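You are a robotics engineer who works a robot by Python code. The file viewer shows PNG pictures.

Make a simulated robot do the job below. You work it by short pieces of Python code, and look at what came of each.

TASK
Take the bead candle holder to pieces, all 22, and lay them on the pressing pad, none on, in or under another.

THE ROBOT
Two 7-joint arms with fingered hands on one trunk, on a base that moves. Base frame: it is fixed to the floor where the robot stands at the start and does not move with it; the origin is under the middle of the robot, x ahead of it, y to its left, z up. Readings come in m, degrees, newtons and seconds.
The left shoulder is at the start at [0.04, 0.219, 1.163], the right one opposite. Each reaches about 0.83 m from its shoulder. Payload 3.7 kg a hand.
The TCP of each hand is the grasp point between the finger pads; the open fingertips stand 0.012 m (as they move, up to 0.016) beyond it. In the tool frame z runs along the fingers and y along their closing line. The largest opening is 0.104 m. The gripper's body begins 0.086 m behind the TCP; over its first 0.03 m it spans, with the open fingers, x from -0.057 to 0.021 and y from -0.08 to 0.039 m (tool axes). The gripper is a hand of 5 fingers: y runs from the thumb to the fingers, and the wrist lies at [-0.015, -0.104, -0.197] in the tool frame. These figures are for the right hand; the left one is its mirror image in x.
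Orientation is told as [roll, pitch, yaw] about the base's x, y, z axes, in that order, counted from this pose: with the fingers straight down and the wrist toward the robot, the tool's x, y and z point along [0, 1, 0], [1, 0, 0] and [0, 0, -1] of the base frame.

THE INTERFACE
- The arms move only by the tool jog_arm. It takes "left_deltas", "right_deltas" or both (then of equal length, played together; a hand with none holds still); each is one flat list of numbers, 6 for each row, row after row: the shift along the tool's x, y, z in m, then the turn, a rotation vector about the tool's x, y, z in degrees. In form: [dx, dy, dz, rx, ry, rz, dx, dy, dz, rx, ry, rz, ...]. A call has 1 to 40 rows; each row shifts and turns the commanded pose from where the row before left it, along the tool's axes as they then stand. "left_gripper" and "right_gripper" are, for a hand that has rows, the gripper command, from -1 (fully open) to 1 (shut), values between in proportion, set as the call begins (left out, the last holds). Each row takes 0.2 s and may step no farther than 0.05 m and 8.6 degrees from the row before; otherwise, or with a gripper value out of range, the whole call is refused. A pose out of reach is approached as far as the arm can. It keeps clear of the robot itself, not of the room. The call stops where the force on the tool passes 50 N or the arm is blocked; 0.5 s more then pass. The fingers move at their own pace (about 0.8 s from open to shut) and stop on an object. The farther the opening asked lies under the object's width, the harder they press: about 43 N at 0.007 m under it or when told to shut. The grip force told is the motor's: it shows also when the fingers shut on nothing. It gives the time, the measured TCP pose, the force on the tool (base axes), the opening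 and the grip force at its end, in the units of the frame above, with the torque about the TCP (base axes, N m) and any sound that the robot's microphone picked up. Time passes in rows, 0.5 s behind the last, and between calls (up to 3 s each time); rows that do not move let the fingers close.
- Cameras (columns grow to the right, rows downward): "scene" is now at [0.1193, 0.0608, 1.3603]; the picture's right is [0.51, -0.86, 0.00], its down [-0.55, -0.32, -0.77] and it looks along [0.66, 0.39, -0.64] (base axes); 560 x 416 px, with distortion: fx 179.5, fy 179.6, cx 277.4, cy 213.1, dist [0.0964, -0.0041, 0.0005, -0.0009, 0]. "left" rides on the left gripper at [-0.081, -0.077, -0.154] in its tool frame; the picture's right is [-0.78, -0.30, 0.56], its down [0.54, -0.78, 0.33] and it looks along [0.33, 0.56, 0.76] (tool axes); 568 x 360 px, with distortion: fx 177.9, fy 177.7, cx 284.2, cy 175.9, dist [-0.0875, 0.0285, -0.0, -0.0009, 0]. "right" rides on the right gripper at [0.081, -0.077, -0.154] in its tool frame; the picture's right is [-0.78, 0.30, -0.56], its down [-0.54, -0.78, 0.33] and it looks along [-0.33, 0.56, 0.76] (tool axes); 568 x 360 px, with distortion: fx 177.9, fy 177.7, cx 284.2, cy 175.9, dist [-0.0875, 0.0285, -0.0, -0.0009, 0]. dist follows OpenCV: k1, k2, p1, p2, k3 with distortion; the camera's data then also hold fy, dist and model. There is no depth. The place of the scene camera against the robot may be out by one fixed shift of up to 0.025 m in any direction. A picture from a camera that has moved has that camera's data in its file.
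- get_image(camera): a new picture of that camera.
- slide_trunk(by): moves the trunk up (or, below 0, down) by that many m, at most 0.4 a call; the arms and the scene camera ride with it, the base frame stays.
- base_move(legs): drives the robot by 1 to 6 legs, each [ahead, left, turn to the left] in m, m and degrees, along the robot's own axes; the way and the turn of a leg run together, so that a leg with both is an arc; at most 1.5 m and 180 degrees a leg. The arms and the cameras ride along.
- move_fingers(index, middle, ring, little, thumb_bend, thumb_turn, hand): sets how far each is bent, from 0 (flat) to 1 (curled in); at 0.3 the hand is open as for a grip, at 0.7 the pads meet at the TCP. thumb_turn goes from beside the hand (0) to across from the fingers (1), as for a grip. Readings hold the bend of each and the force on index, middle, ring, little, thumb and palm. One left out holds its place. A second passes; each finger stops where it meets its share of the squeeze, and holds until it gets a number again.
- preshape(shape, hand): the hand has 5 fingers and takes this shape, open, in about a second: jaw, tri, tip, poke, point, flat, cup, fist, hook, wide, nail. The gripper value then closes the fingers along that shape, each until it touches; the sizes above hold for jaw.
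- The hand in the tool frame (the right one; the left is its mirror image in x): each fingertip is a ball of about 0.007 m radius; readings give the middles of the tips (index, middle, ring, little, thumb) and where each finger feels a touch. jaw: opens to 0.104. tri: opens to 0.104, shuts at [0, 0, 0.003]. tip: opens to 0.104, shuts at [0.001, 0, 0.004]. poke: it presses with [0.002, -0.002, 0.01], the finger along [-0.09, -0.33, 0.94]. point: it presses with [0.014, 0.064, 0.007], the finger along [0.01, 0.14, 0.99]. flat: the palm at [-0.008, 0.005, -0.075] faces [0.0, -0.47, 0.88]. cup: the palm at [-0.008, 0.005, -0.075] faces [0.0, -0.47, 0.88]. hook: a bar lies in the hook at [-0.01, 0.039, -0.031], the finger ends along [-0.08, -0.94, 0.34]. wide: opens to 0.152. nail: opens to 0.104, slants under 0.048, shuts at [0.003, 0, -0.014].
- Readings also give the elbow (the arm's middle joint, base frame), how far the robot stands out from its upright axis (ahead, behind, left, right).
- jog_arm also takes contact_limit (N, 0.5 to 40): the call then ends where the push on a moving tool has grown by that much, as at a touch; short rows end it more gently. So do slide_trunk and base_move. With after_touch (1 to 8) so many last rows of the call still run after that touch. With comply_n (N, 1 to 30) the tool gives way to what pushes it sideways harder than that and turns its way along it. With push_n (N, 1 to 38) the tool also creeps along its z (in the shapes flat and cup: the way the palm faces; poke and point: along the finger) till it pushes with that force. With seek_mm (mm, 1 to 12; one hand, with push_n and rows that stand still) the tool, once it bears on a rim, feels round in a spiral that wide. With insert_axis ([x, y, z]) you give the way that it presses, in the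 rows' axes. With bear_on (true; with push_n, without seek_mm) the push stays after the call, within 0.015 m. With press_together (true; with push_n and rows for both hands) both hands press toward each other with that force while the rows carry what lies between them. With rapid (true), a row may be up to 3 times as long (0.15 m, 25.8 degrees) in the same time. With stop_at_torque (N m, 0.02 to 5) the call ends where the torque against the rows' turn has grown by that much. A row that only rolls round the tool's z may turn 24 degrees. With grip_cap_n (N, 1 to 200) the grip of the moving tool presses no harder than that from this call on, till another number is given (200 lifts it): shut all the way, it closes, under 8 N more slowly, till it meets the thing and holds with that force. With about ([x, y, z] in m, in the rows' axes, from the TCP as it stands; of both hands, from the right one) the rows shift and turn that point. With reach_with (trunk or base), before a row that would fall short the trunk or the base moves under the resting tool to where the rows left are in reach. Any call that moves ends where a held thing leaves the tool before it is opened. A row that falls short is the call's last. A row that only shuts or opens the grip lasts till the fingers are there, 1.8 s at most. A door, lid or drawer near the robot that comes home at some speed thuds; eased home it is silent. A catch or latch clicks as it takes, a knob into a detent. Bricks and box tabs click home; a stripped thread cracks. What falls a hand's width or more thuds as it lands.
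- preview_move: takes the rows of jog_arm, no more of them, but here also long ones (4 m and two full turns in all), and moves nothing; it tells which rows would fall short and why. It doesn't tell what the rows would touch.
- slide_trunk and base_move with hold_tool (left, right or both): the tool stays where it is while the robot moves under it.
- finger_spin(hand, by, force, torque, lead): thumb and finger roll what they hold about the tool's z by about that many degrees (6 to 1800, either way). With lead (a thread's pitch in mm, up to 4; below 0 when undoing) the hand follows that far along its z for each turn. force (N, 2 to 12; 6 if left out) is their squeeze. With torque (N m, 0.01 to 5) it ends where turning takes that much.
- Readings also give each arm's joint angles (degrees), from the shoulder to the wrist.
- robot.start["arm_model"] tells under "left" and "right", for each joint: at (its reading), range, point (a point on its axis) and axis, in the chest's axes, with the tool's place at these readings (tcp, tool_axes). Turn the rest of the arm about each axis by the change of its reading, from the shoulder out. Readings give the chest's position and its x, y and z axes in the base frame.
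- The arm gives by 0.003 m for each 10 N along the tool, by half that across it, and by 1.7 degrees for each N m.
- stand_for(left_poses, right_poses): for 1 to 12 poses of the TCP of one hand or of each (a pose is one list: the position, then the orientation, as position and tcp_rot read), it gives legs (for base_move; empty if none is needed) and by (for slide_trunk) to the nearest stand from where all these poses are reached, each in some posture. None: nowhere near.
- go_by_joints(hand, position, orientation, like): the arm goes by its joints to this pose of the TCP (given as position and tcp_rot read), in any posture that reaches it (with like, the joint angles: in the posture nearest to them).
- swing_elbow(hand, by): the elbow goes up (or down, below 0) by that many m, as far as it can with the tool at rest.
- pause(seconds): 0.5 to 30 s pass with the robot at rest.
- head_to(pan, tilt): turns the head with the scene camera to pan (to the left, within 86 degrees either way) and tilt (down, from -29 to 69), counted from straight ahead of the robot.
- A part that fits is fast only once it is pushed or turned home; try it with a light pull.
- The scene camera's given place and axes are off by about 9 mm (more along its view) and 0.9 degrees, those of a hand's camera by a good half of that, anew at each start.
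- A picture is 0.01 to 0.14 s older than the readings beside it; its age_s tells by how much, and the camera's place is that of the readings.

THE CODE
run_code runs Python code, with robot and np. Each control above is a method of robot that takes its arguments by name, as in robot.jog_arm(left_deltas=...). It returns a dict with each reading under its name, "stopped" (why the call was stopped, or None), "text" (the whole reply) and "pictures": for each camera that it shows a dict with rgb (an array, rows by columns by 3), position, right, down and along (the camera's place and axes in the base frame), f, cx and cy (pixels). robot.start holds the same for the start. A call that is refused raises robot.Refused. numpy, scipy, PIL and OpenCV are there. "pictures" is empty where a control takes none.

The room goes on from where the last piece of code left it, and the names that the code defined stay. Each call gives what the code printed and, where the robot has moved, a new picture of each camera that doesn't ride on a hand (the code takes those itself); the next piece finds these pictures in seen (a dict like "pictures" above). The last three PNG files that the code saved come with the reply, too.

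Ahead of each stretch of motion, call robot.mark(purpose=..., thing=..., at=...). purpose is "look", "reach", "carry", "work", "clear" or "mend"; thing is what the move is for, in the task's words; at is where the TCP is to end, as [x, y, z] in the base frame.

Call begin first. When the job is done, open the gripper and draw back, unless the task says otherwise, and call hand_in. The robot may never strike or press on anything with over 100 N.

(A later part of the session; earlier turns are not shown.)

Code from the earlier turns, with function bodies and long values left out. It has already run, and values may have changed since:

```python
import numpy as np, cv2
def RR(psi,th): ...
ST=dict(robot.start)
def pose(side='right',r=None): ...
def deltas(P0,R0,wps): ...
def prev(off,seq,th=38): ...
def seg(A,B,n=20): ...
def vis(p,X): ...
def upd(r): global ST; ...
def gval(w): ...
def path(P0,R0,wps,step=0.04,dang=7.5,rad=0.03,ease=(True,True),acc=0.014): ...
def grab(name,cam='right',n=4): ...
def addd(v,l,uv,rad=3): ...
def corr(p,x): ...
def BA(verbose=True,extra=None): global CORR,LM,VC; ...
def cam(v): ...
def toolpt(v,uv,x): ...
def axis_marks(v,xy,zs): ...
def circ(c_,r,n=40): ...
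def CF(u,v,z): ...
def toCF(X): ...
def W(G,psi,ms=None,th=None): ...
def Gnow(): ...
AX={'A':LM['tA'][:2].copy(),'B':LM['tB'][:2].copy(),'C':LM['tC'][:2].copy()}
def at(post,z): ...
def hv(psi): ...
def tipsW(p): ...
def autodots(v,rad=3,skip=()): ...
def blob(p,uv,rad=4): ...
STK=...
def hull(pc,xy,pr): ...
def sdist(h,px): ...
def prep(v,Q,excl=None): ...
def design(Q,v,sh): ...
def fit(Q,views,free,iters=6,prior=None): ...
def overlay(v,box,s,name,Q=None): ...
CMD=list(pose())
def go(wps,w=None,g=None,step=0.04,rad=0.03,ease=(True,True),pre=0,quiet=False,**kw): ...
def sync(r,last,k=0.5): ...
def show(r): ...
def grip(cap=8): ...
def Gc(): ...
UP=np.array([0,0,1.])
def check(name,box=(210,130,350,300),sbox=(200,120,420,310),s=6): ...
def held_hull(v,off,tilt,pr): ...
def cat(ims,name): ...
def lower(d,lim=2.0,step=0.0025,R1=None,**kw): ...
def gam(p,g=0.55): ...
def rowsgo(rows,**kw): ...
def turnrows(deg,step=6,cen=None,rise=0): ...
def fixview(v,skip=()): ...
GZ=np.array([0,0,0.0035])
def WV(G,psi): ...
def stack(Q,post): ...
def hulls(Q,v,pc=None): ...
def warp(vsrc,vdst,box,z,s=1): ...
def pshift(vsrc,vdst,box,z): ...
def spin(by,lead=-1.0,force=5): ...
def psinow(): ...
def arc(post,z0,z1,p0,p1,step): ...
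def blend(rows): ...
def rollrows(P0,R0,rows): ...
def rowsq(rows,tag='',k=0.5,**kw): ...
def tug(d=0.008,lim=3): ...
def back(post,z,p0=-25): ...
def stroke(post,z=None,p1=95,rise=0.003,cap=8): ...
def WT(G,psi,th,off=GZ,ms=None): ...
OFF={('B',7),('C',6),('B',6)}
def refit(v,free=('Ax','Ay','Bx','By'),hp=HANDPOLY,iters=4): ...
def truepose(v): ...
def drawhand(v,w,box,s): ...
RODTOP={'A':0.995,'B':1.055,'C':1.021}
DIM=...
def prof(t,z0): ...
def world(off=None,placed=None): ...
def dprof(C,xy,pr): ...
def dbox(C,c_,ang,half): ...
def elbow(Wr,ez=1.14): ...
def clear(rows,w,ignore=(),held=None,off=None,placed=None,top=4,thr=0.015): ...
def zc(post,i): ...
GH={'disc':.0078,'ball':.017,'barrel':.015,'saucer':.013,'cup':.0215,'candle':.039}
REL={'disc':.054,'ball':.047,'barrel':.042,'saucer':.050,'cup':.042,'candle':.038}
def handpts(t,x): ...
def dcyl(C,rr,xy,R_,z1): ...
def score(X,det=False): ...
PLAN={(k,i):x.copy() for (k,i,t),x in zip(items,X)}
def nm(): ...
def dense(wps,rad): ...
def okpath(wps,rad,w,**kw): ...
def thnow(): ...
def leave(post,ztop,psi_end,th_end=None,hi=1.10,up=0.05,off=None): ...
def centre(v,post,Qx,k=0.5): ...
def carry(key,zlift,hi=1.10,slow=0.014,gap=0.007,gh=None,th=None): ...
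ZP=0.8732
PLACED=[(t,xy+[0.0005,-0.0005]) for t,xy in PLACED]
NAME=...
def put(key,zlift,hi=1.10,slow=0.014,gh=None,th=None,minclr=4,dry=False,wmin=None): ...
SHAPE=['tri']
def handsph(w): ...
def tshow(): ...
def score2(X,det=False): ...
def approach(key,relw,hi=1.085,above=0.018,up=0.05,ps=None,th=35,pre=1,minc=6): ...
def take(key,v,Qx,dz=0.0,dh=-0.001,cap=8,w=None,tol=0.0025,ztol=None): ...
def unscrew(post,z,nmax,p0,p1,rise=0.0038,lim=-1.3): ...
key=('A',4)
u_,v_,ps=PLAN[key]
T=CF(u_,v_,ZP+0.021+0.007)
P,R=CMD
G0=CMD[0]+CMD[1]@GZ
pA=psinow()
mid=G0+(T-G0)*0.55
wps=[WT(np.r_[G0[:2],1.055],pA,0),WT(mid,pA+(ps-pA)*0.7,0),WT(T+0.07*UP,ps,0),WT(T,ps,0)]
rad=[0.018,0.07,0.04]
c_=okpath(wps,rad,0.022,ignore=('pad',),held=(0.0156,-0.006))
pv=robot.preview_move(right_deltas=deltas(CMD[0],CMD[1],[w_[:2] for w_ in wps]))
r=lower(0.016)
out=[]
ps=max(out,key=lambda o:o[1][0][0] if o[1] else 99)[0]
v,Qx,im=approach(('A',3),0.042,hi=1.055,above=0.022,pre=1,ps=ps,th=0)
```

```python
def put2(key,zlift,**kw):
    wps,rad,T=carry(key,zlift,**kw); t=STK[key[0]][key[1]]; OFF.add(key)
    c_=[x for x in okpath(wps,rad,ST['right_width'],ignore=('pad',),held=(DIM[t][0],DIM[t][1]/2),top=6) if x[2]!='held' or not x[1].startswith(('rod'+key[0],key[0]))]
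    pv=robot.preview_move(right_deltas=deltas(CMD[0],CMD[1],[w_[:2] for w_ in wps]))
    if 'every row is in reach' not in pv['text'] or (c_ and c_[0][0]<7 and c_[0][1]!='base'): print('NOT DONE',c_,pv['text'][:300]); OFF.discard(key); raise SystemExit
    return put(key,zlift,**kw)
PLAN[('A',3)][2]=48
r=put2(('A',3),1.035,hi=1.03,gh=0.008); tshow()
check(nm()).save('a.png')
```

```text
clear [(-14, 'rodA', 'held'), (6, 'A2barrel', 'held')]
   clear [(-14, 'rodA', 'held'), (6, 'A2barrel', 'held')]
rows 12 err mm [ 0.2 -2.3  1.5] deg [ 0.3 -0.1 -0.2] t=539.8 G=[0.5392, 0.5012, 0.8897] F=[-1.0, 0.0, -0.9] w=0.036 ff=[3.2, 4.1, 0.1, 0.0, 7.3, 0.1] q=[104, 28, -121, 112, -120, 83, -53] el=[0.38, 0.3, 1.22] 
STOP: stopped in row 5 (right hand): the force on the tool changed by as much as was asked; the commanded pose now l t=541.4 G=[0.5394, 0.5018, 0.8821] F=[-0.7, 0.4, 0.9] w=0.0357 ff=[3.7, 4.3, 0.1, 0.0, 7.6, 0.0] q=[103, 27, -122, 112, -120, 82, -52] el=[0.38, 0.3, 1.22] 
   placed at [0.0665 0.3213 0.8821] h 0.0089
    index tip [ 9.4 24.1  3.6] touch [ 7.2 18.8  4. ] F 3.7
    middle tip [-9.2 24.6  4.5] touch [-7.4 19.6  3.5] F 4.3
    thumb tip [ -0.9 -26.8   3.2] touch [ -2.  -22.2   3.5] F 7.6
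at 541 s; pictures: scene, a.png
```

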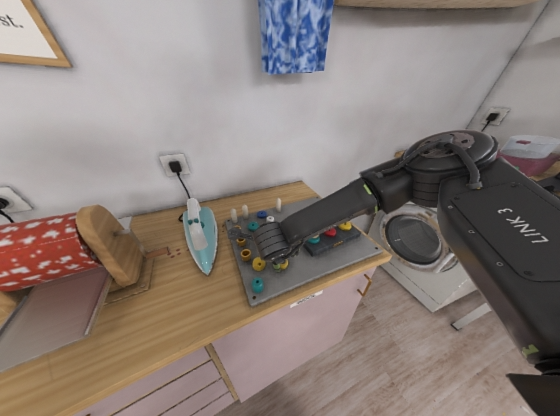

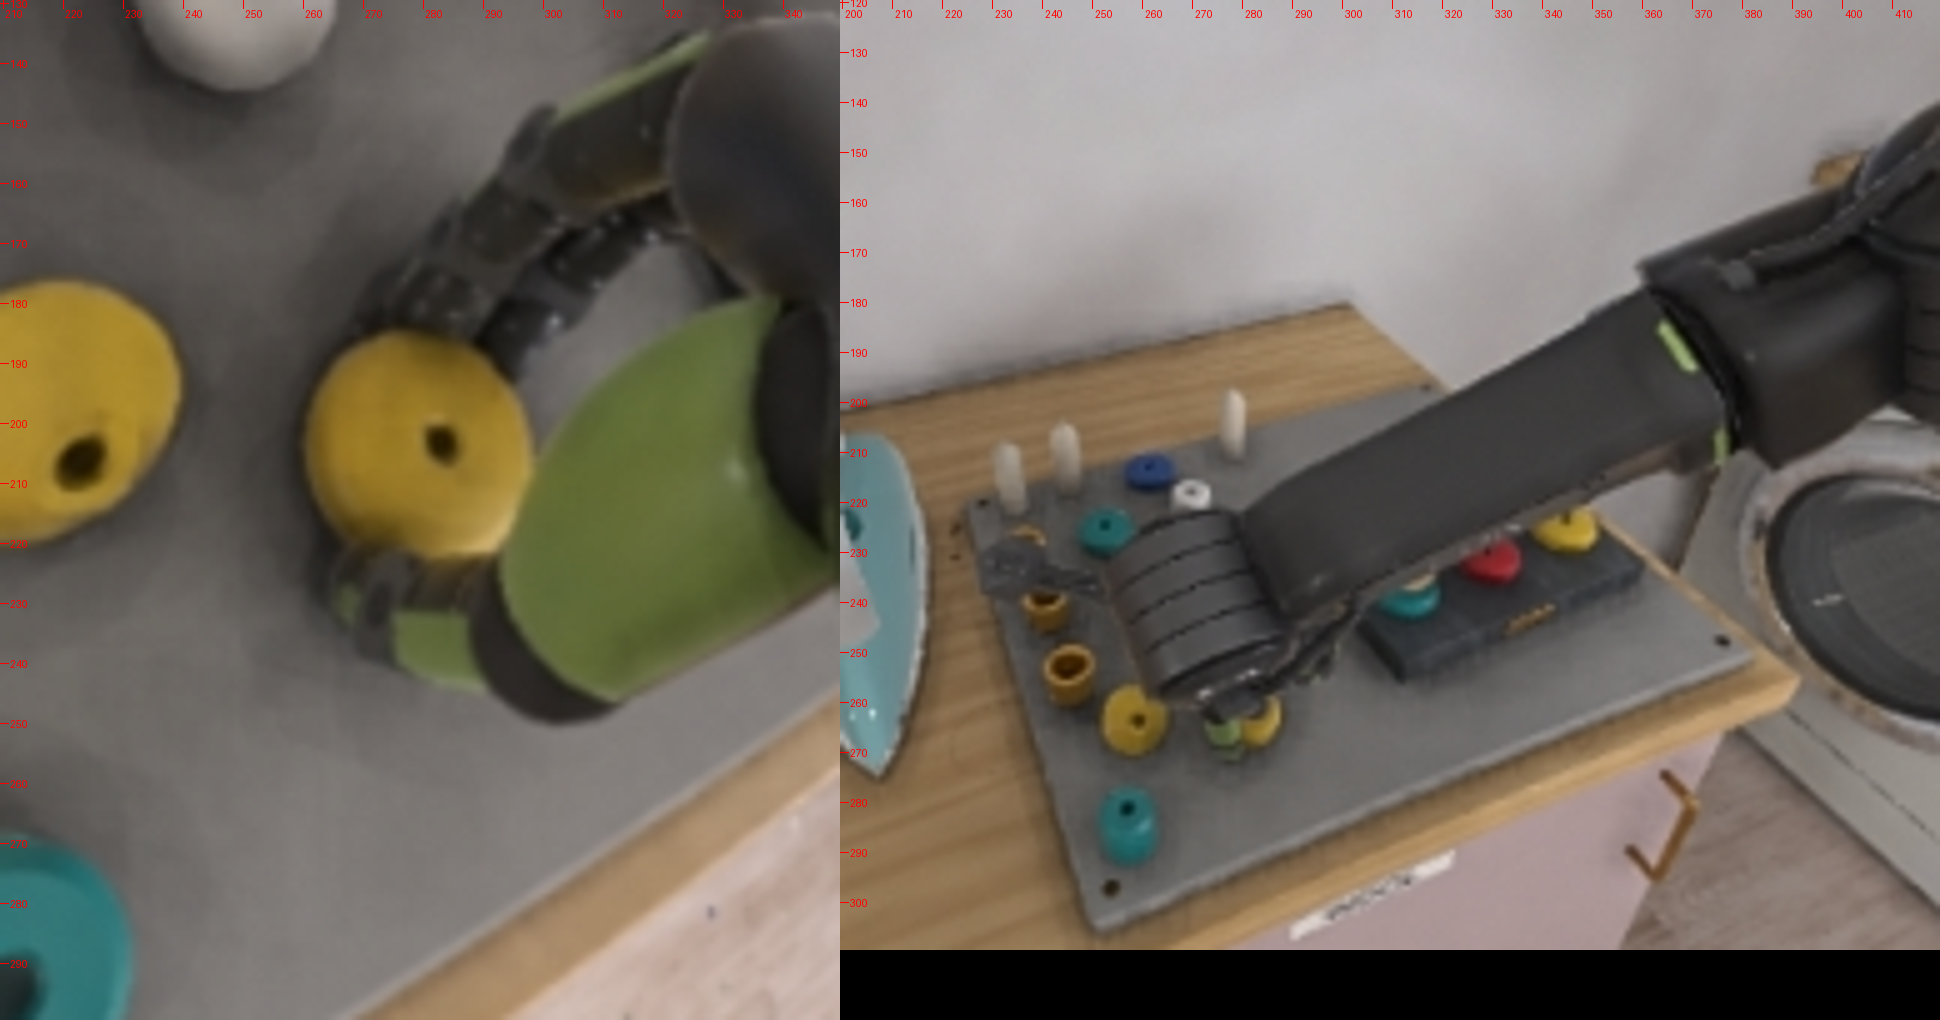

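```python
def bestpose(key,w_,pss,ths,off=None,ign=()):
    k,i=key; t=STK[k][i]; out=[]
    for ps in pss:
      for th in ths:
        rows=[W(at(k,z),ps,th=th) for z in np.linspace(zc(k,i),RODTOP[k]+0.04,14)]
        c_=clear(rows,w_,ignore=(f'{k}{i}{t}',f'{k}{max(i-1,0)}{STK[k][max(i-1,0)]}','pad')+ign,off=off,top=2,thr=0.05); out.append((c_[0][0],ps,th,c_))
    return sorted(out,reverse=True)
def bestplace(key,th,pss,placed=None,off=None):
    t=STK[key[0]][key[1]]; u,v_,_=PLAN[key]; out=[]
    for ps in pss:
        c_=clear([W(CF(u,v_,ZP+GH[t]+d),ps,th=th) for d in (0,0.02,0.05)],REL[t],ignore=('pad',),placed=placed,off=off,top=2,thr=0.05); out.append((c_[0][0],ps,c_))
    return sorted(out,reverse=True)
for o in bestpose(('A',2),0.042,(5,15,25,35),(10,20,30))[:6]: print(o)
for th in (10,20,30): print(th,bestplace(('A',2),th,(5,15,25,35,45))[:3])
off=OFF|{('A',2)}
for o in bestpose(('A',1),0.047,(5,15,25,35),(10,20,30),off=off,ign=('base',))[:6]: print(o)
for th in (10,20,30): print(th,bestplace(('A',1),th,(-5,5,15,25,35,45),off=off|{('A',1)})[:3])
```

```text
(16, 15, 30, [(16, 'rodA', 'thumb'), (17, 'rodB', 'index')])
(16, 5, 30, [(16, 'rodA', 'thumb'), (19, 'rodB', 'index')])
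(16, 5, 20, [(16, 'rodA', 'thumb'), (18, 'rodB', 'index')])
(16, 5, 10, [(16, 'rodA', 'thumb'), (18, 'rodB', 'index')])
(15, 35, 10, [(15, 'rodB', 'middle'), (16, 'rodA', 'thumb')])
(15, 15, 20, [(15, 'rodB', 'middle'), (16, 'rodA', 'thumb')])
10 [(15, 5, [(15, 'p12barrel', 'thumb'), (16, 'p15disc', 'index')]), (11, 15, [(11, 'p15disc', 'index'), (19, 'p12barrel', 'thumb')]), (7, 25, [(7, 'p15disc', 'index'), (24, 'p12barrel', 'thumb')])]
20 [(17, 5, [(17, 'p15disc', 'index'), (17, 'p12barrel', 'thumb')]), (12, 15, [(12, 'p15disc', 'index'), (21, 'p12barrel', 'thumb')]), (7, 25, [(7, 'p15disc', 'index'), (25, 'p12barrel', 'thumb')])]
30 [(17, 5, [(17, 'p15disc', 'index'), (18, 'p12barrel', 'thumb')]), (13, 15, [(13, 'p15disc', 'index'), (22, 'p12barrel', 'thumb')]), (8, 25, [(8, 'p15disc', 'index'), (25, 'p12barrel', 'thumb')])]
(16, 5, 20, [(16, 'B0disc', 'middle'), (16, 'rodB', 'index')])
(15, 5, 30, [(15, 'B0disc', 'middle'), (17, 'rodB', 'index')])
(14, 15, 30, [(14, 'B0disc', 'middle'), (15, 'rodB', 'index')])
(14, 15, 20, [(14, 'rodB', 'middle'), (15, 'B0disc', 'middle')])
(11, 35, 10, [(11, 'rodA', 'palm'), (14, 'rodB', 'middle')])
(11, 25, 10, [(11, 'rodA', 'palm'), (12, 'rodB', 'middle')])
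10 [(15, 15, [(15, 'p15disc', 'thumb'), (15, 'base', 'middle')]), (15, 5, [(15, 'p13ball', 'thumb'), (16, 'base', 'middle')]), (11, -5, [(11, 'p13ball', 'thumb'), (18, 'base', 'index')])]
20 [(15, 5, [(15, 'p13ball', 'thumb'), (15, 'base', 'middle')]), (13, 15, [(13, 'base', 'middle'), (15, 'p15disc', 'thumb')]), (11, -5, [(11, 'p13ball', 'thumb'), (18, 'base', 'index')])]
30 [(14, 5, [(14, 'base', 'middle'), (15, 'p13ball', 'thumb')]), (12, 15, [(12, 'base', 'middle'), (14, 'p15disc', 'thumb')]), (11, -5, [(11, 'p13ball', 'thumb'), (18, 'base', 'middle')])]
at 541 s; pictures: none, as the robot has not moved
```

```python
PLAN[('A',2)]=np.array([.014,.350,9.])
v,Qx,im=approach(('A',2),0.052,hi=1.035,above=0.018,up=0.045,pre=1,ps=9,th=30); im.save('a.png')
assert max(abs(Qx['Ax']-AX['A'][0]),abs(Qx['Ay']-AX['A'][1]))<0.0025
take(('A',2),v,Qx,dz=0.001,w=0.042).save('b.png')
ff=ST['right_finger forces']; assert min(ff[0],ff[1],ff[4])>0.8 and 0.018<ST['right_width']<0.026
r=put2(('A',2),1.045,hi=1.04,gh=0.016); tshow()
check(nm()).save('c.png')
```

```text
clear [(15, 'rodB', 'index')]
rows 13 err mm [-0.7 -0.4 -0.6] deg [ 0.1 -0.2 -0. ] t=545.1 G=[0.5863, 0.3698, 1.0124] F=[0.0, -0.4, -0.2] w=0.0526 ff=[0.0, 0.1, 0.1, 0.0, 0.1, 0.0] q=[115, 50, -117, 118, -124, 91, -26] el=[0.3, 0.2, 1.24] 
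   rods moved mm {'A': [-1.2, 0.8], 'B': [-0.7, 1.1], 'C': [0.0, 0.0]}
   piece from pinch mm [-0.4  1. ] aim-axis [-0.4  0.4]
rows 4 err mm [-1.6  0.9 -1.7] deg [-0.2 -0.1  0.1] t=546.3 G=[0.584, 0.3712, 0.9604] F=[-0.5, 0.6, -0.8] w=0.0413 ff=[0.1, 0.0, 0.0, 0.0, 0.0, 0.1] q=[109, 49, -121, 117, -130, 88, -21] el=[0.31, 0.2, 1.23] 
t=548.3 G=[0.5841, 0.3709, 0.9607] F=[-1.3, -0.9, 1.0] w=0.0224 ff=[3.5, 3.9, 0.0, 0.0, 7.1, 0.0] q=[109, 49, -121, 117, -130, 88, -21] el=[0.31, 0.2, 1.23] 
   tips [0.0089, 0.0187, 0.0046] [-0.0004, -0.0203, 0.0026]
   off aim mm [-1.5  0.6 -1.4] zt -0.5
    index tip [ 8.9 18.7  4.6] touch [ 9.3 12.8  4.6] F 3.5
    middle tip [-8.3 17.5  4.4] touch [-7.6 13.   5.5] F 3.9
    thumb tip [ -0.4 -20.3   2.6] touch [  0.8 -13.5   3.3] F 7.1
   clear [(-16, 'rodA', 'held')]
   clear [(-16, 'rodA', 'held')]
rows 15 err mm [ 1.7  1.7 -0.4] deg [ 0.  -0.   0.1] t=551.7 G=[0.486, 0.5269, 0.8958] F=[0.4, 0.3, 0.4] w=0.0222 ff=[3.5, 3.6, 0.1, 0.0, 6.8, 0.0] q=[103, 16, -125, 125, -119, 98, 18] el=[0.4, 0.35, 1.22] 
STOP: stopped in row 5 (right hand): the force on the tool changed by as much as was asked; the commanded pose now l t=553.3 G=[0.4867, 0.5266, 0.8892] F=[0.5, -0.1, -0.7] w=0.0222 ff=[3.7, 3.6, 0.0, 0.1, 7.1, 0.1] q=[102, 16, -126, 124, -120, 98, 18] el=[0.41, 0.36, 1.22] 
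   placed at [0.0165 0.3511 0.8892] h 0.016
    index tip [ 8.9 18.7  4.6] touch [ 8.2 12.9  4.1] F 3.7
    middle tip [-8.1 17.2  4.3] touch [-7.4 13.1  4.1] F 3.6
    thumb tip [ -0.4 -20.3   2.6] touch [  0.5 -15.6   3.5] F 7.1
at 553 s; pictures: scene, a.png, b.png, c.png
```

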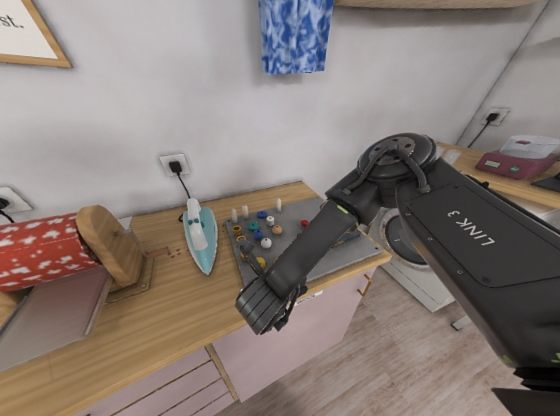

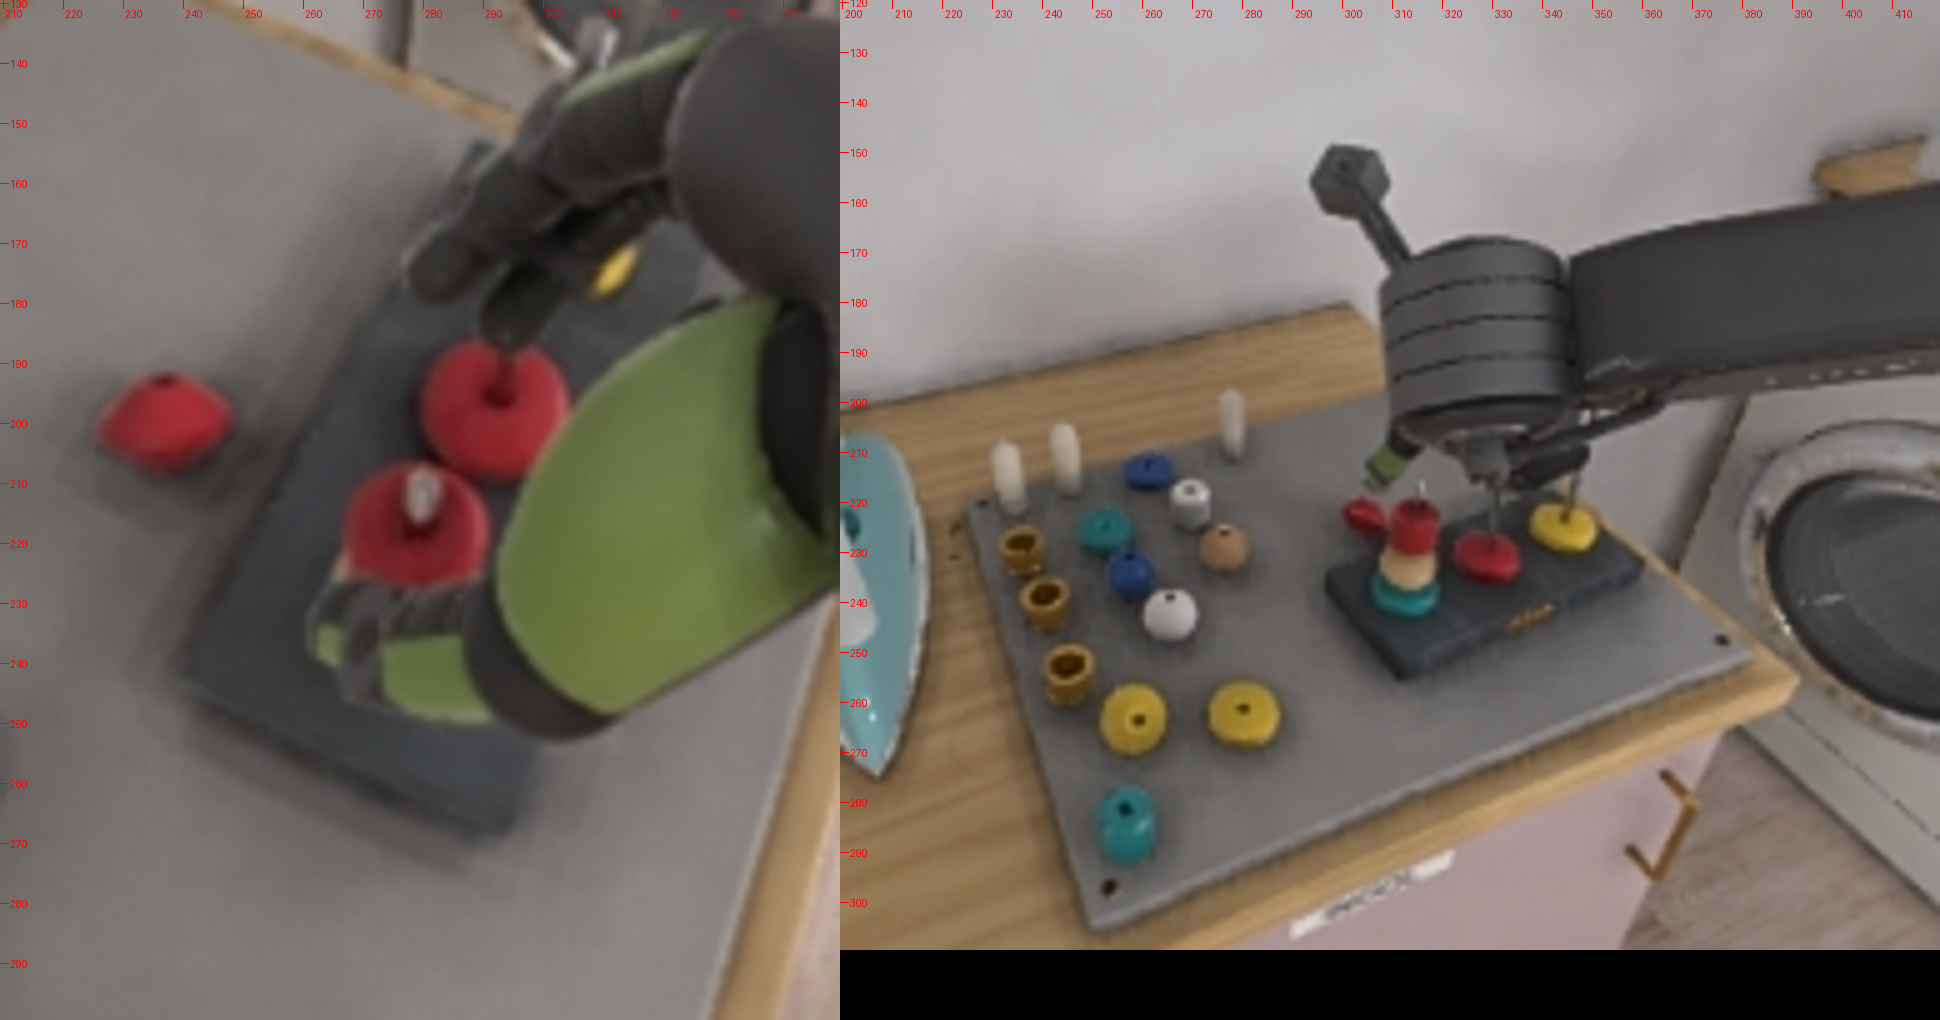

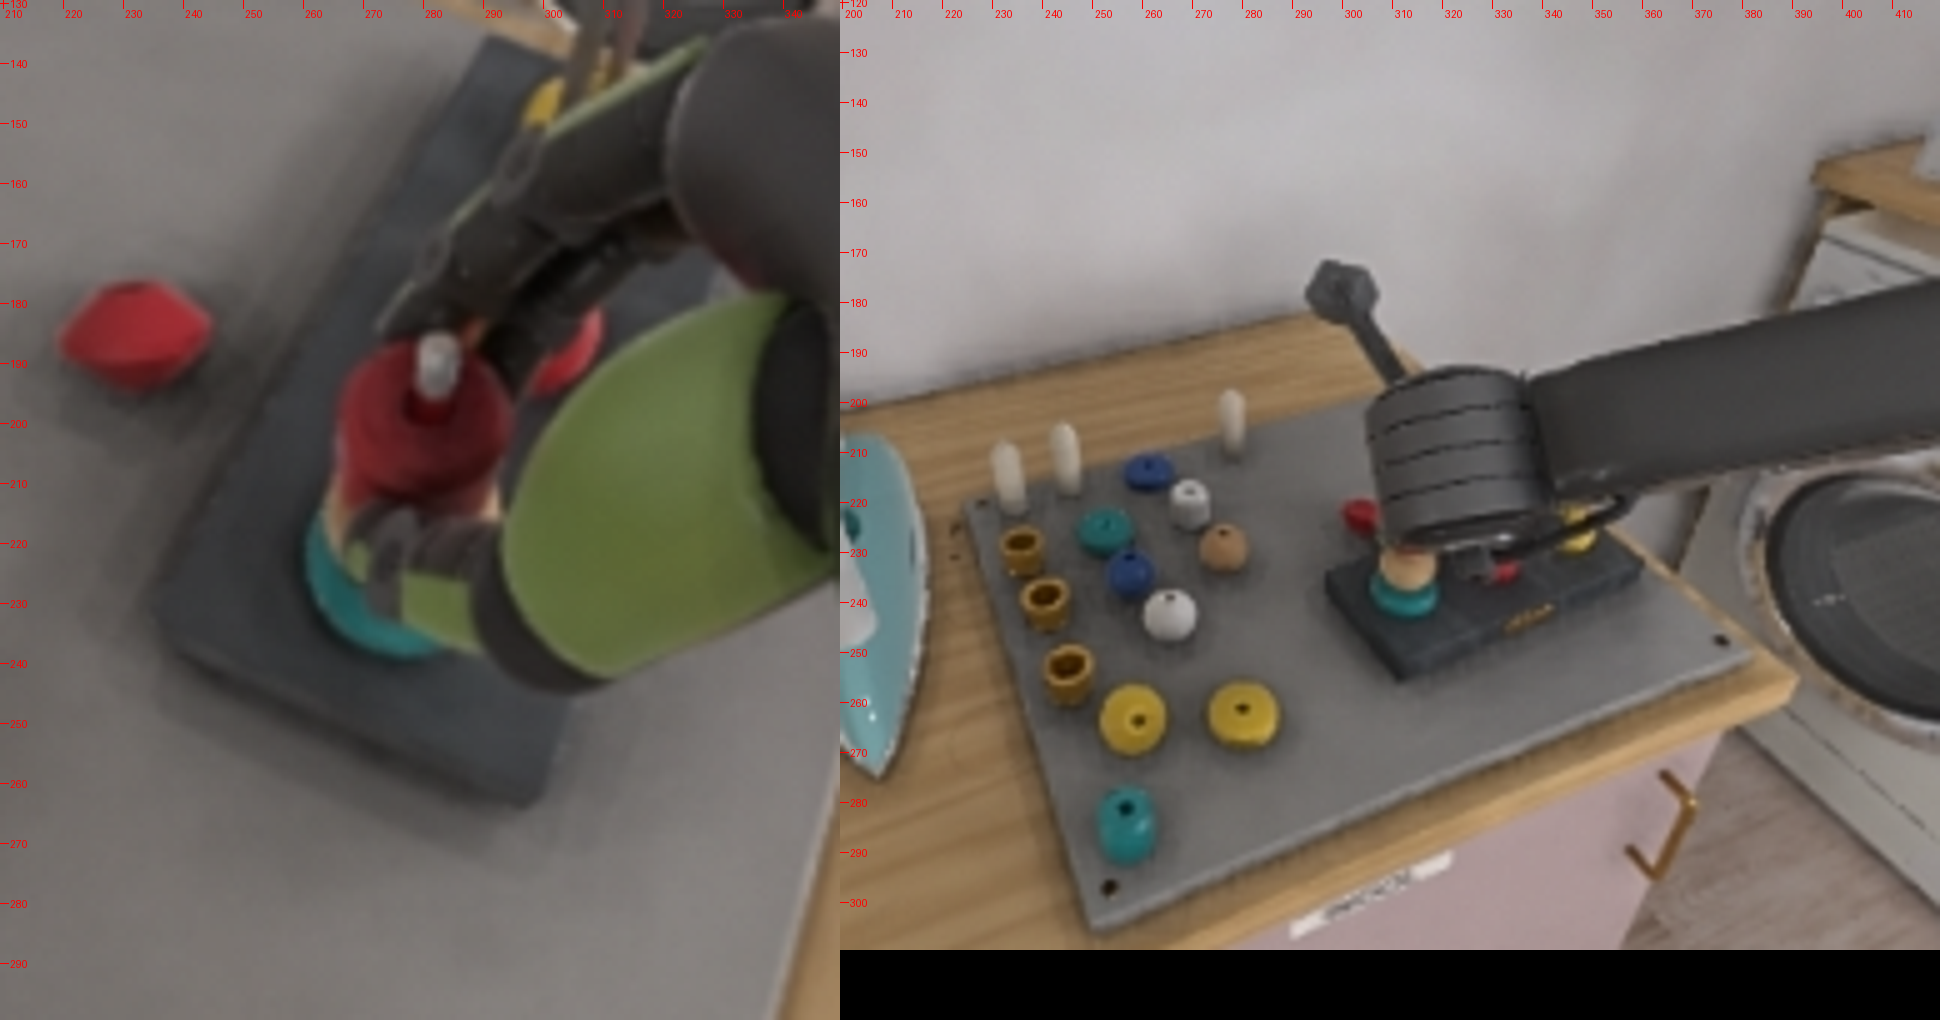

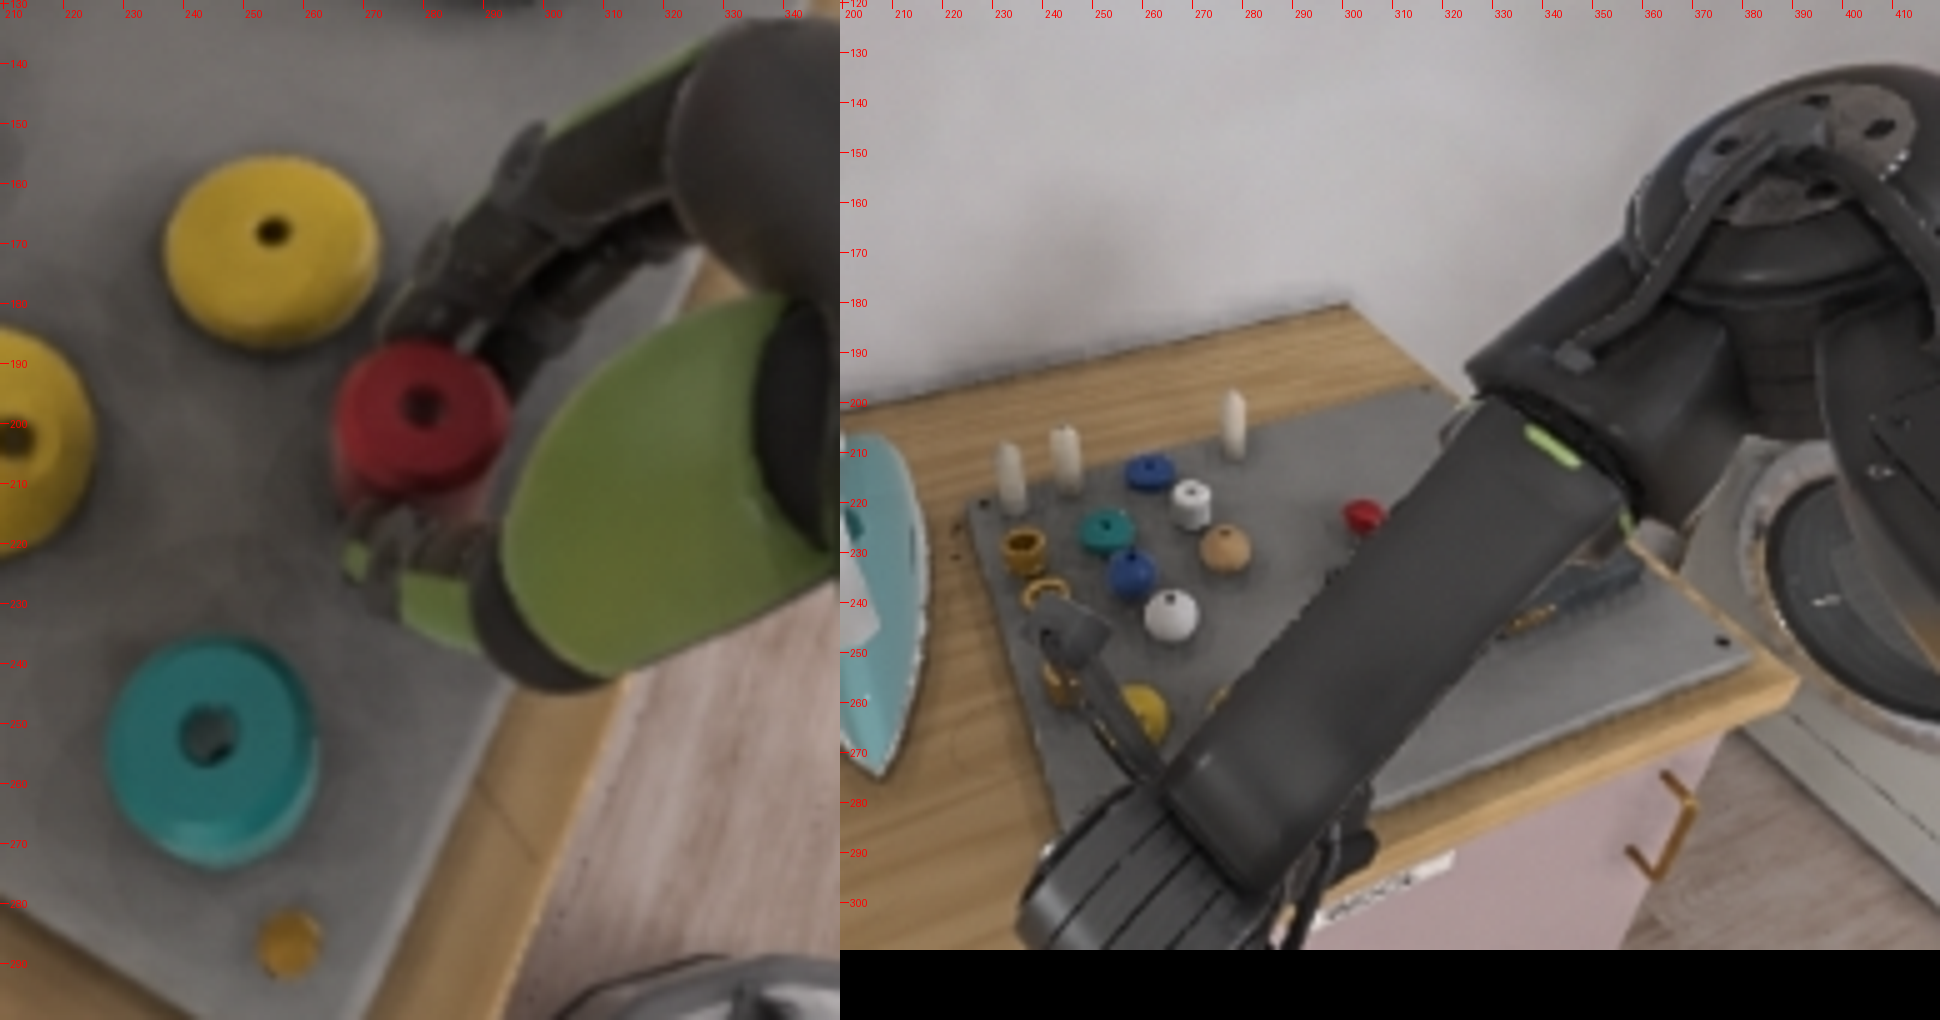

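```python
v,Qx,im=approach(('A',1),0.042,hi=1.035,above=0.018,up=0.045,pre=1,ps=7,th=27); im.save('a.png')
assert max(abs(Qx['Ax']-AX['A'][0]),abs(Qx['Ay']-AX['A'][1]))<0.0025
take(('A',1),v,Qx,dz=-0.001,dh=0.0005,w=0.048).save('b.png')
```

```text
clear [(12, 'p12barrel', 'thumb')]
rows 12 err mm [-1.4 -0.6 -1.1] deg [ 0.3 -0.  -0. ] t=556.9 G=[0.5855, 0.3695, 1.0119] F=[-0.3, -0.5, -0.4] w=0.0418 ff=[0.0, 0.0, 0.0, 0.0, 0.1, 0.0] q=[121, 46, -125, 115, -117, 88, -25] el=[0.31, 0.21, 1.27] 
   rods moved mm {'A': [-0.3, 0.3], 'B': [0.0, 0.0], 'C': [3.2, 1.3]}
   piece from pinch mm [1.1 0.8] aim-axis [0.2 0.2]
rows 5 err mm [-0.4 -0.4 -0.4] deg [ 0.2  0.  -0. ] t=558.3 G=[0.5872, 0.3701, 0.9278] F=[-1.6, 0.2, 0.3] w=0.0468 ff=[0.0, 0.0, 0.0, 0.1, 0.0, 0.1] q=[109, 45, -126, 114, -128, 85, -18] el=[0.33, 0.22, 1.23] 
t=559.8 G=[0.587, 0.3703, 0.9276] F=[-0.1, 0.6, 1.1] w=0.0282 ff=[3.6, 3.0, 0.0, 0.1, 7.3, 0.0] q=[109, 45, -126, 114, -128, 85, -18] el=[0.33, 0.22, 1.23] 
   tips [0.0093, 0.0195, 0.0046] [0.0002, -0.0234, 0.0036]
   off aim mm [-0.6 -0.1 -0.6] zt -0.6
    index tip [ 9.3 19.5  4.6] touch [ 6.8 14.5  3.9] F 3.6
    middle tip [-8.3 20.9  3.9] touch [-6.2 16.3  3.8] F 3.0
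    thumb tip [  0.2 -23.4   3.6] touch [  0.8 -17.2   3.4] F 7.3
at 560 s; pictures: scene, a.png, b.png
```

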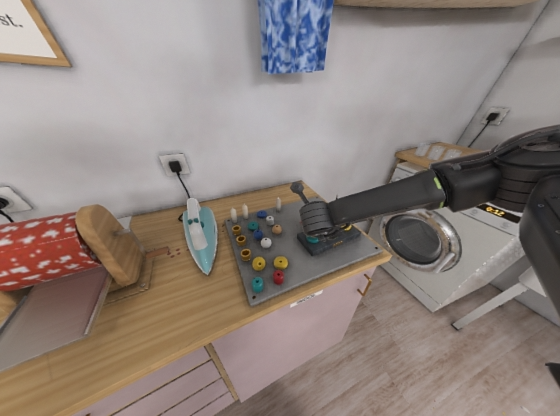

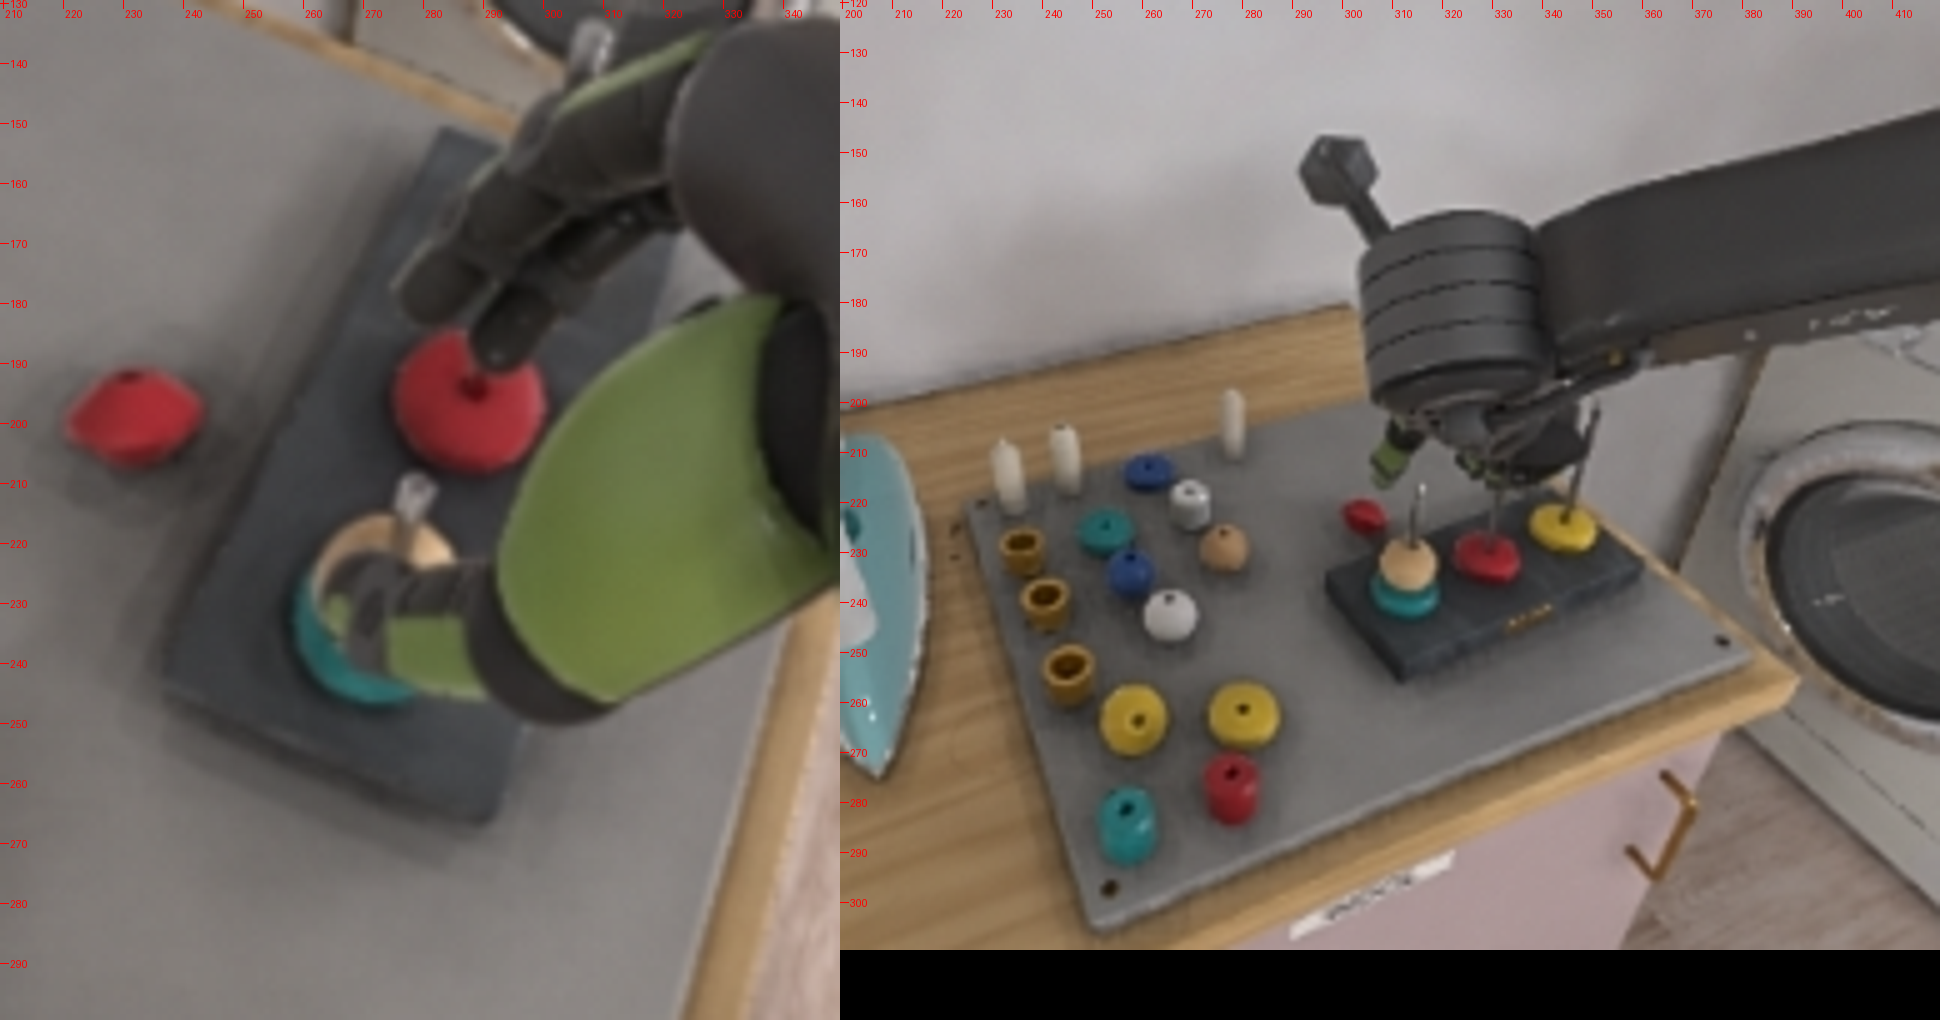

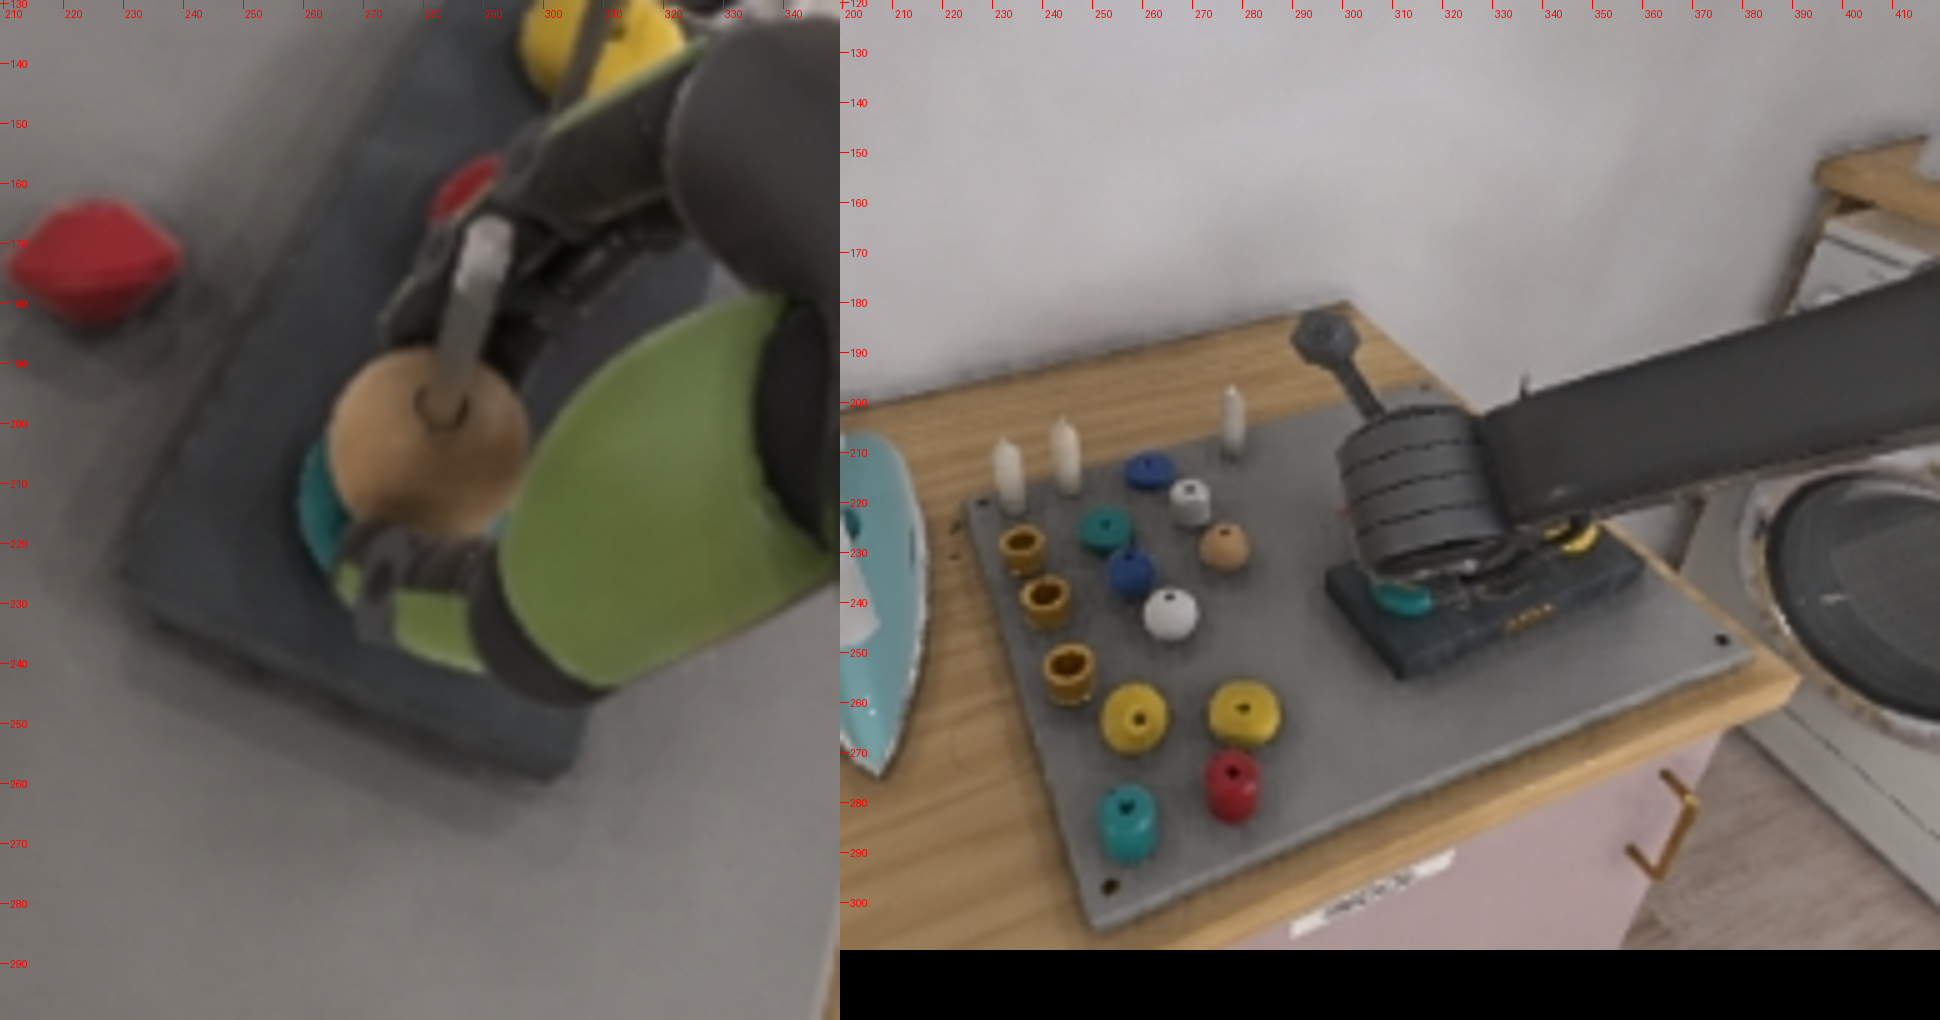

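```python
PLAN[('A',1)]=np.array([.119,.285,7.])
r=put2(('A',1),1.045,hi=1.035,gh=0.0157); tshow()
check(nm()).save('a.png')
SHAPE[0]='tip'
for key,off in ((('C',0),OFF),(('B',0),OFF|{('C',0)}),(('A',0),OFF|{('C',0),('B',0)})):
    for o in bestpose(key,0.056,(5,12,20,28,36),(30,35),off=off,ign=('base',))[:4]: print(key,o)
print(clear([W(at('C',1.039),30,th=35)],0.104,thr=0.05),clear([W(at('C',1.039),36,th=35)],0.104,thr=0.05))
SHAPE[0]='tri'
```

```text
clear [(-21, 'rodA', 'held')]
   clear [(-21, 'rodA', 'held')]
rows 15 err mm [-0.3 -0.2 -0.8] deg [-0.2  0.2 -0. ] t=563.8 G=[0.5949, 0.4706, 0.8951] F=[-0.4, -0.3, -0.2] w=0.0279 ff=[4.0, 3.5, 0.0, 0.1, 7.0, 0.0] q=[101, 26, -122, 106, -124, 89, -8] el=[0.39, 0.3, 1.21] 
STOP: stopped in row 5 (right hand): the force on the tool changed by as much as was asked; the commanded pose now l t=565.2 G=[0.5955, 0.4704, 0.89] F=[0.3, -0.2, 0.4] w=0.0279 ff=[4.0, 3.7, 0.1, 0.0, 7.3, 0.0] q=[100, 26, -122, 105, -124, 89, -8] el=[0.39, 0.3, 1.21] 
   placed at [0.1192 0.2845 0.89  ] h 0.0168
    index tip [ 7.9 19.5  4.2] touch [ 6.7 14.7  3.9] F 4.0
    middle tip [-8.3 20.9  3.9] touch [-5.9 16.   4.3] F 3.7
    thumb tip [  0.  -23.5   2.6] touch [  0.2 -17.4   3.5] F 7.3
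('C', 0) (14, 36, 35, [(14, 'B0disc', 'thumb'), (15, 'rodC', 'middle')])
('C', 0) (13, 36, 30, [(13, 'rodC', 'middle'), (14, 'B0disc', 'thumb')])
('C', 0) (10, 28, 35, [(10, 'B0disc', 'thumb'), (15, 'rodC', 'middle')])
('C', 0) (10, 28, 30, [(10, 'B0disc', 'thumb'), (13, 'rodC', 'middle')])
('B', 0) (13, 36, 30, [(13, 'rodB', 'middle'), (13, 'rodC', 'index')])
('B', 0) (11, 36, 35, [(11, 'rodC', 'index'), (14, 'A0disc', 'thumb')])
('B', 0) (10, 28, 35, [(10, 'A0disc', 'thumb'), (11, 'rodC', 'index')])
('B', 0) (10, 28, 30, [(10, 'A0disc', 'thumb'), (12, 'rodC', 'index')])
('A', 0) (15, 5, 35, [(15, 'rodA', 'middle'), (17, 'rodB', 'index')])
('A', 0) (14, 12, 35, [(14, 'rodB', 'index'), (15, 'rodA', 'middle')])
('A', 0) (13, 36, 30, [(13, 'rodA', 'middle'), (14, 'rodB', 'index')])
('A', 0) (13, 12, 30, [(13, 'rodA', 'middle'), (13, 'rodB', 'index')])
[(20, 'rodB', 'thumb'), (39, 'rodC', 'middle')] [(26, 'rodB', 'thumb'), (39, 'rodC', 'middle')]
at 565 s; pictures: scene, a.png
```

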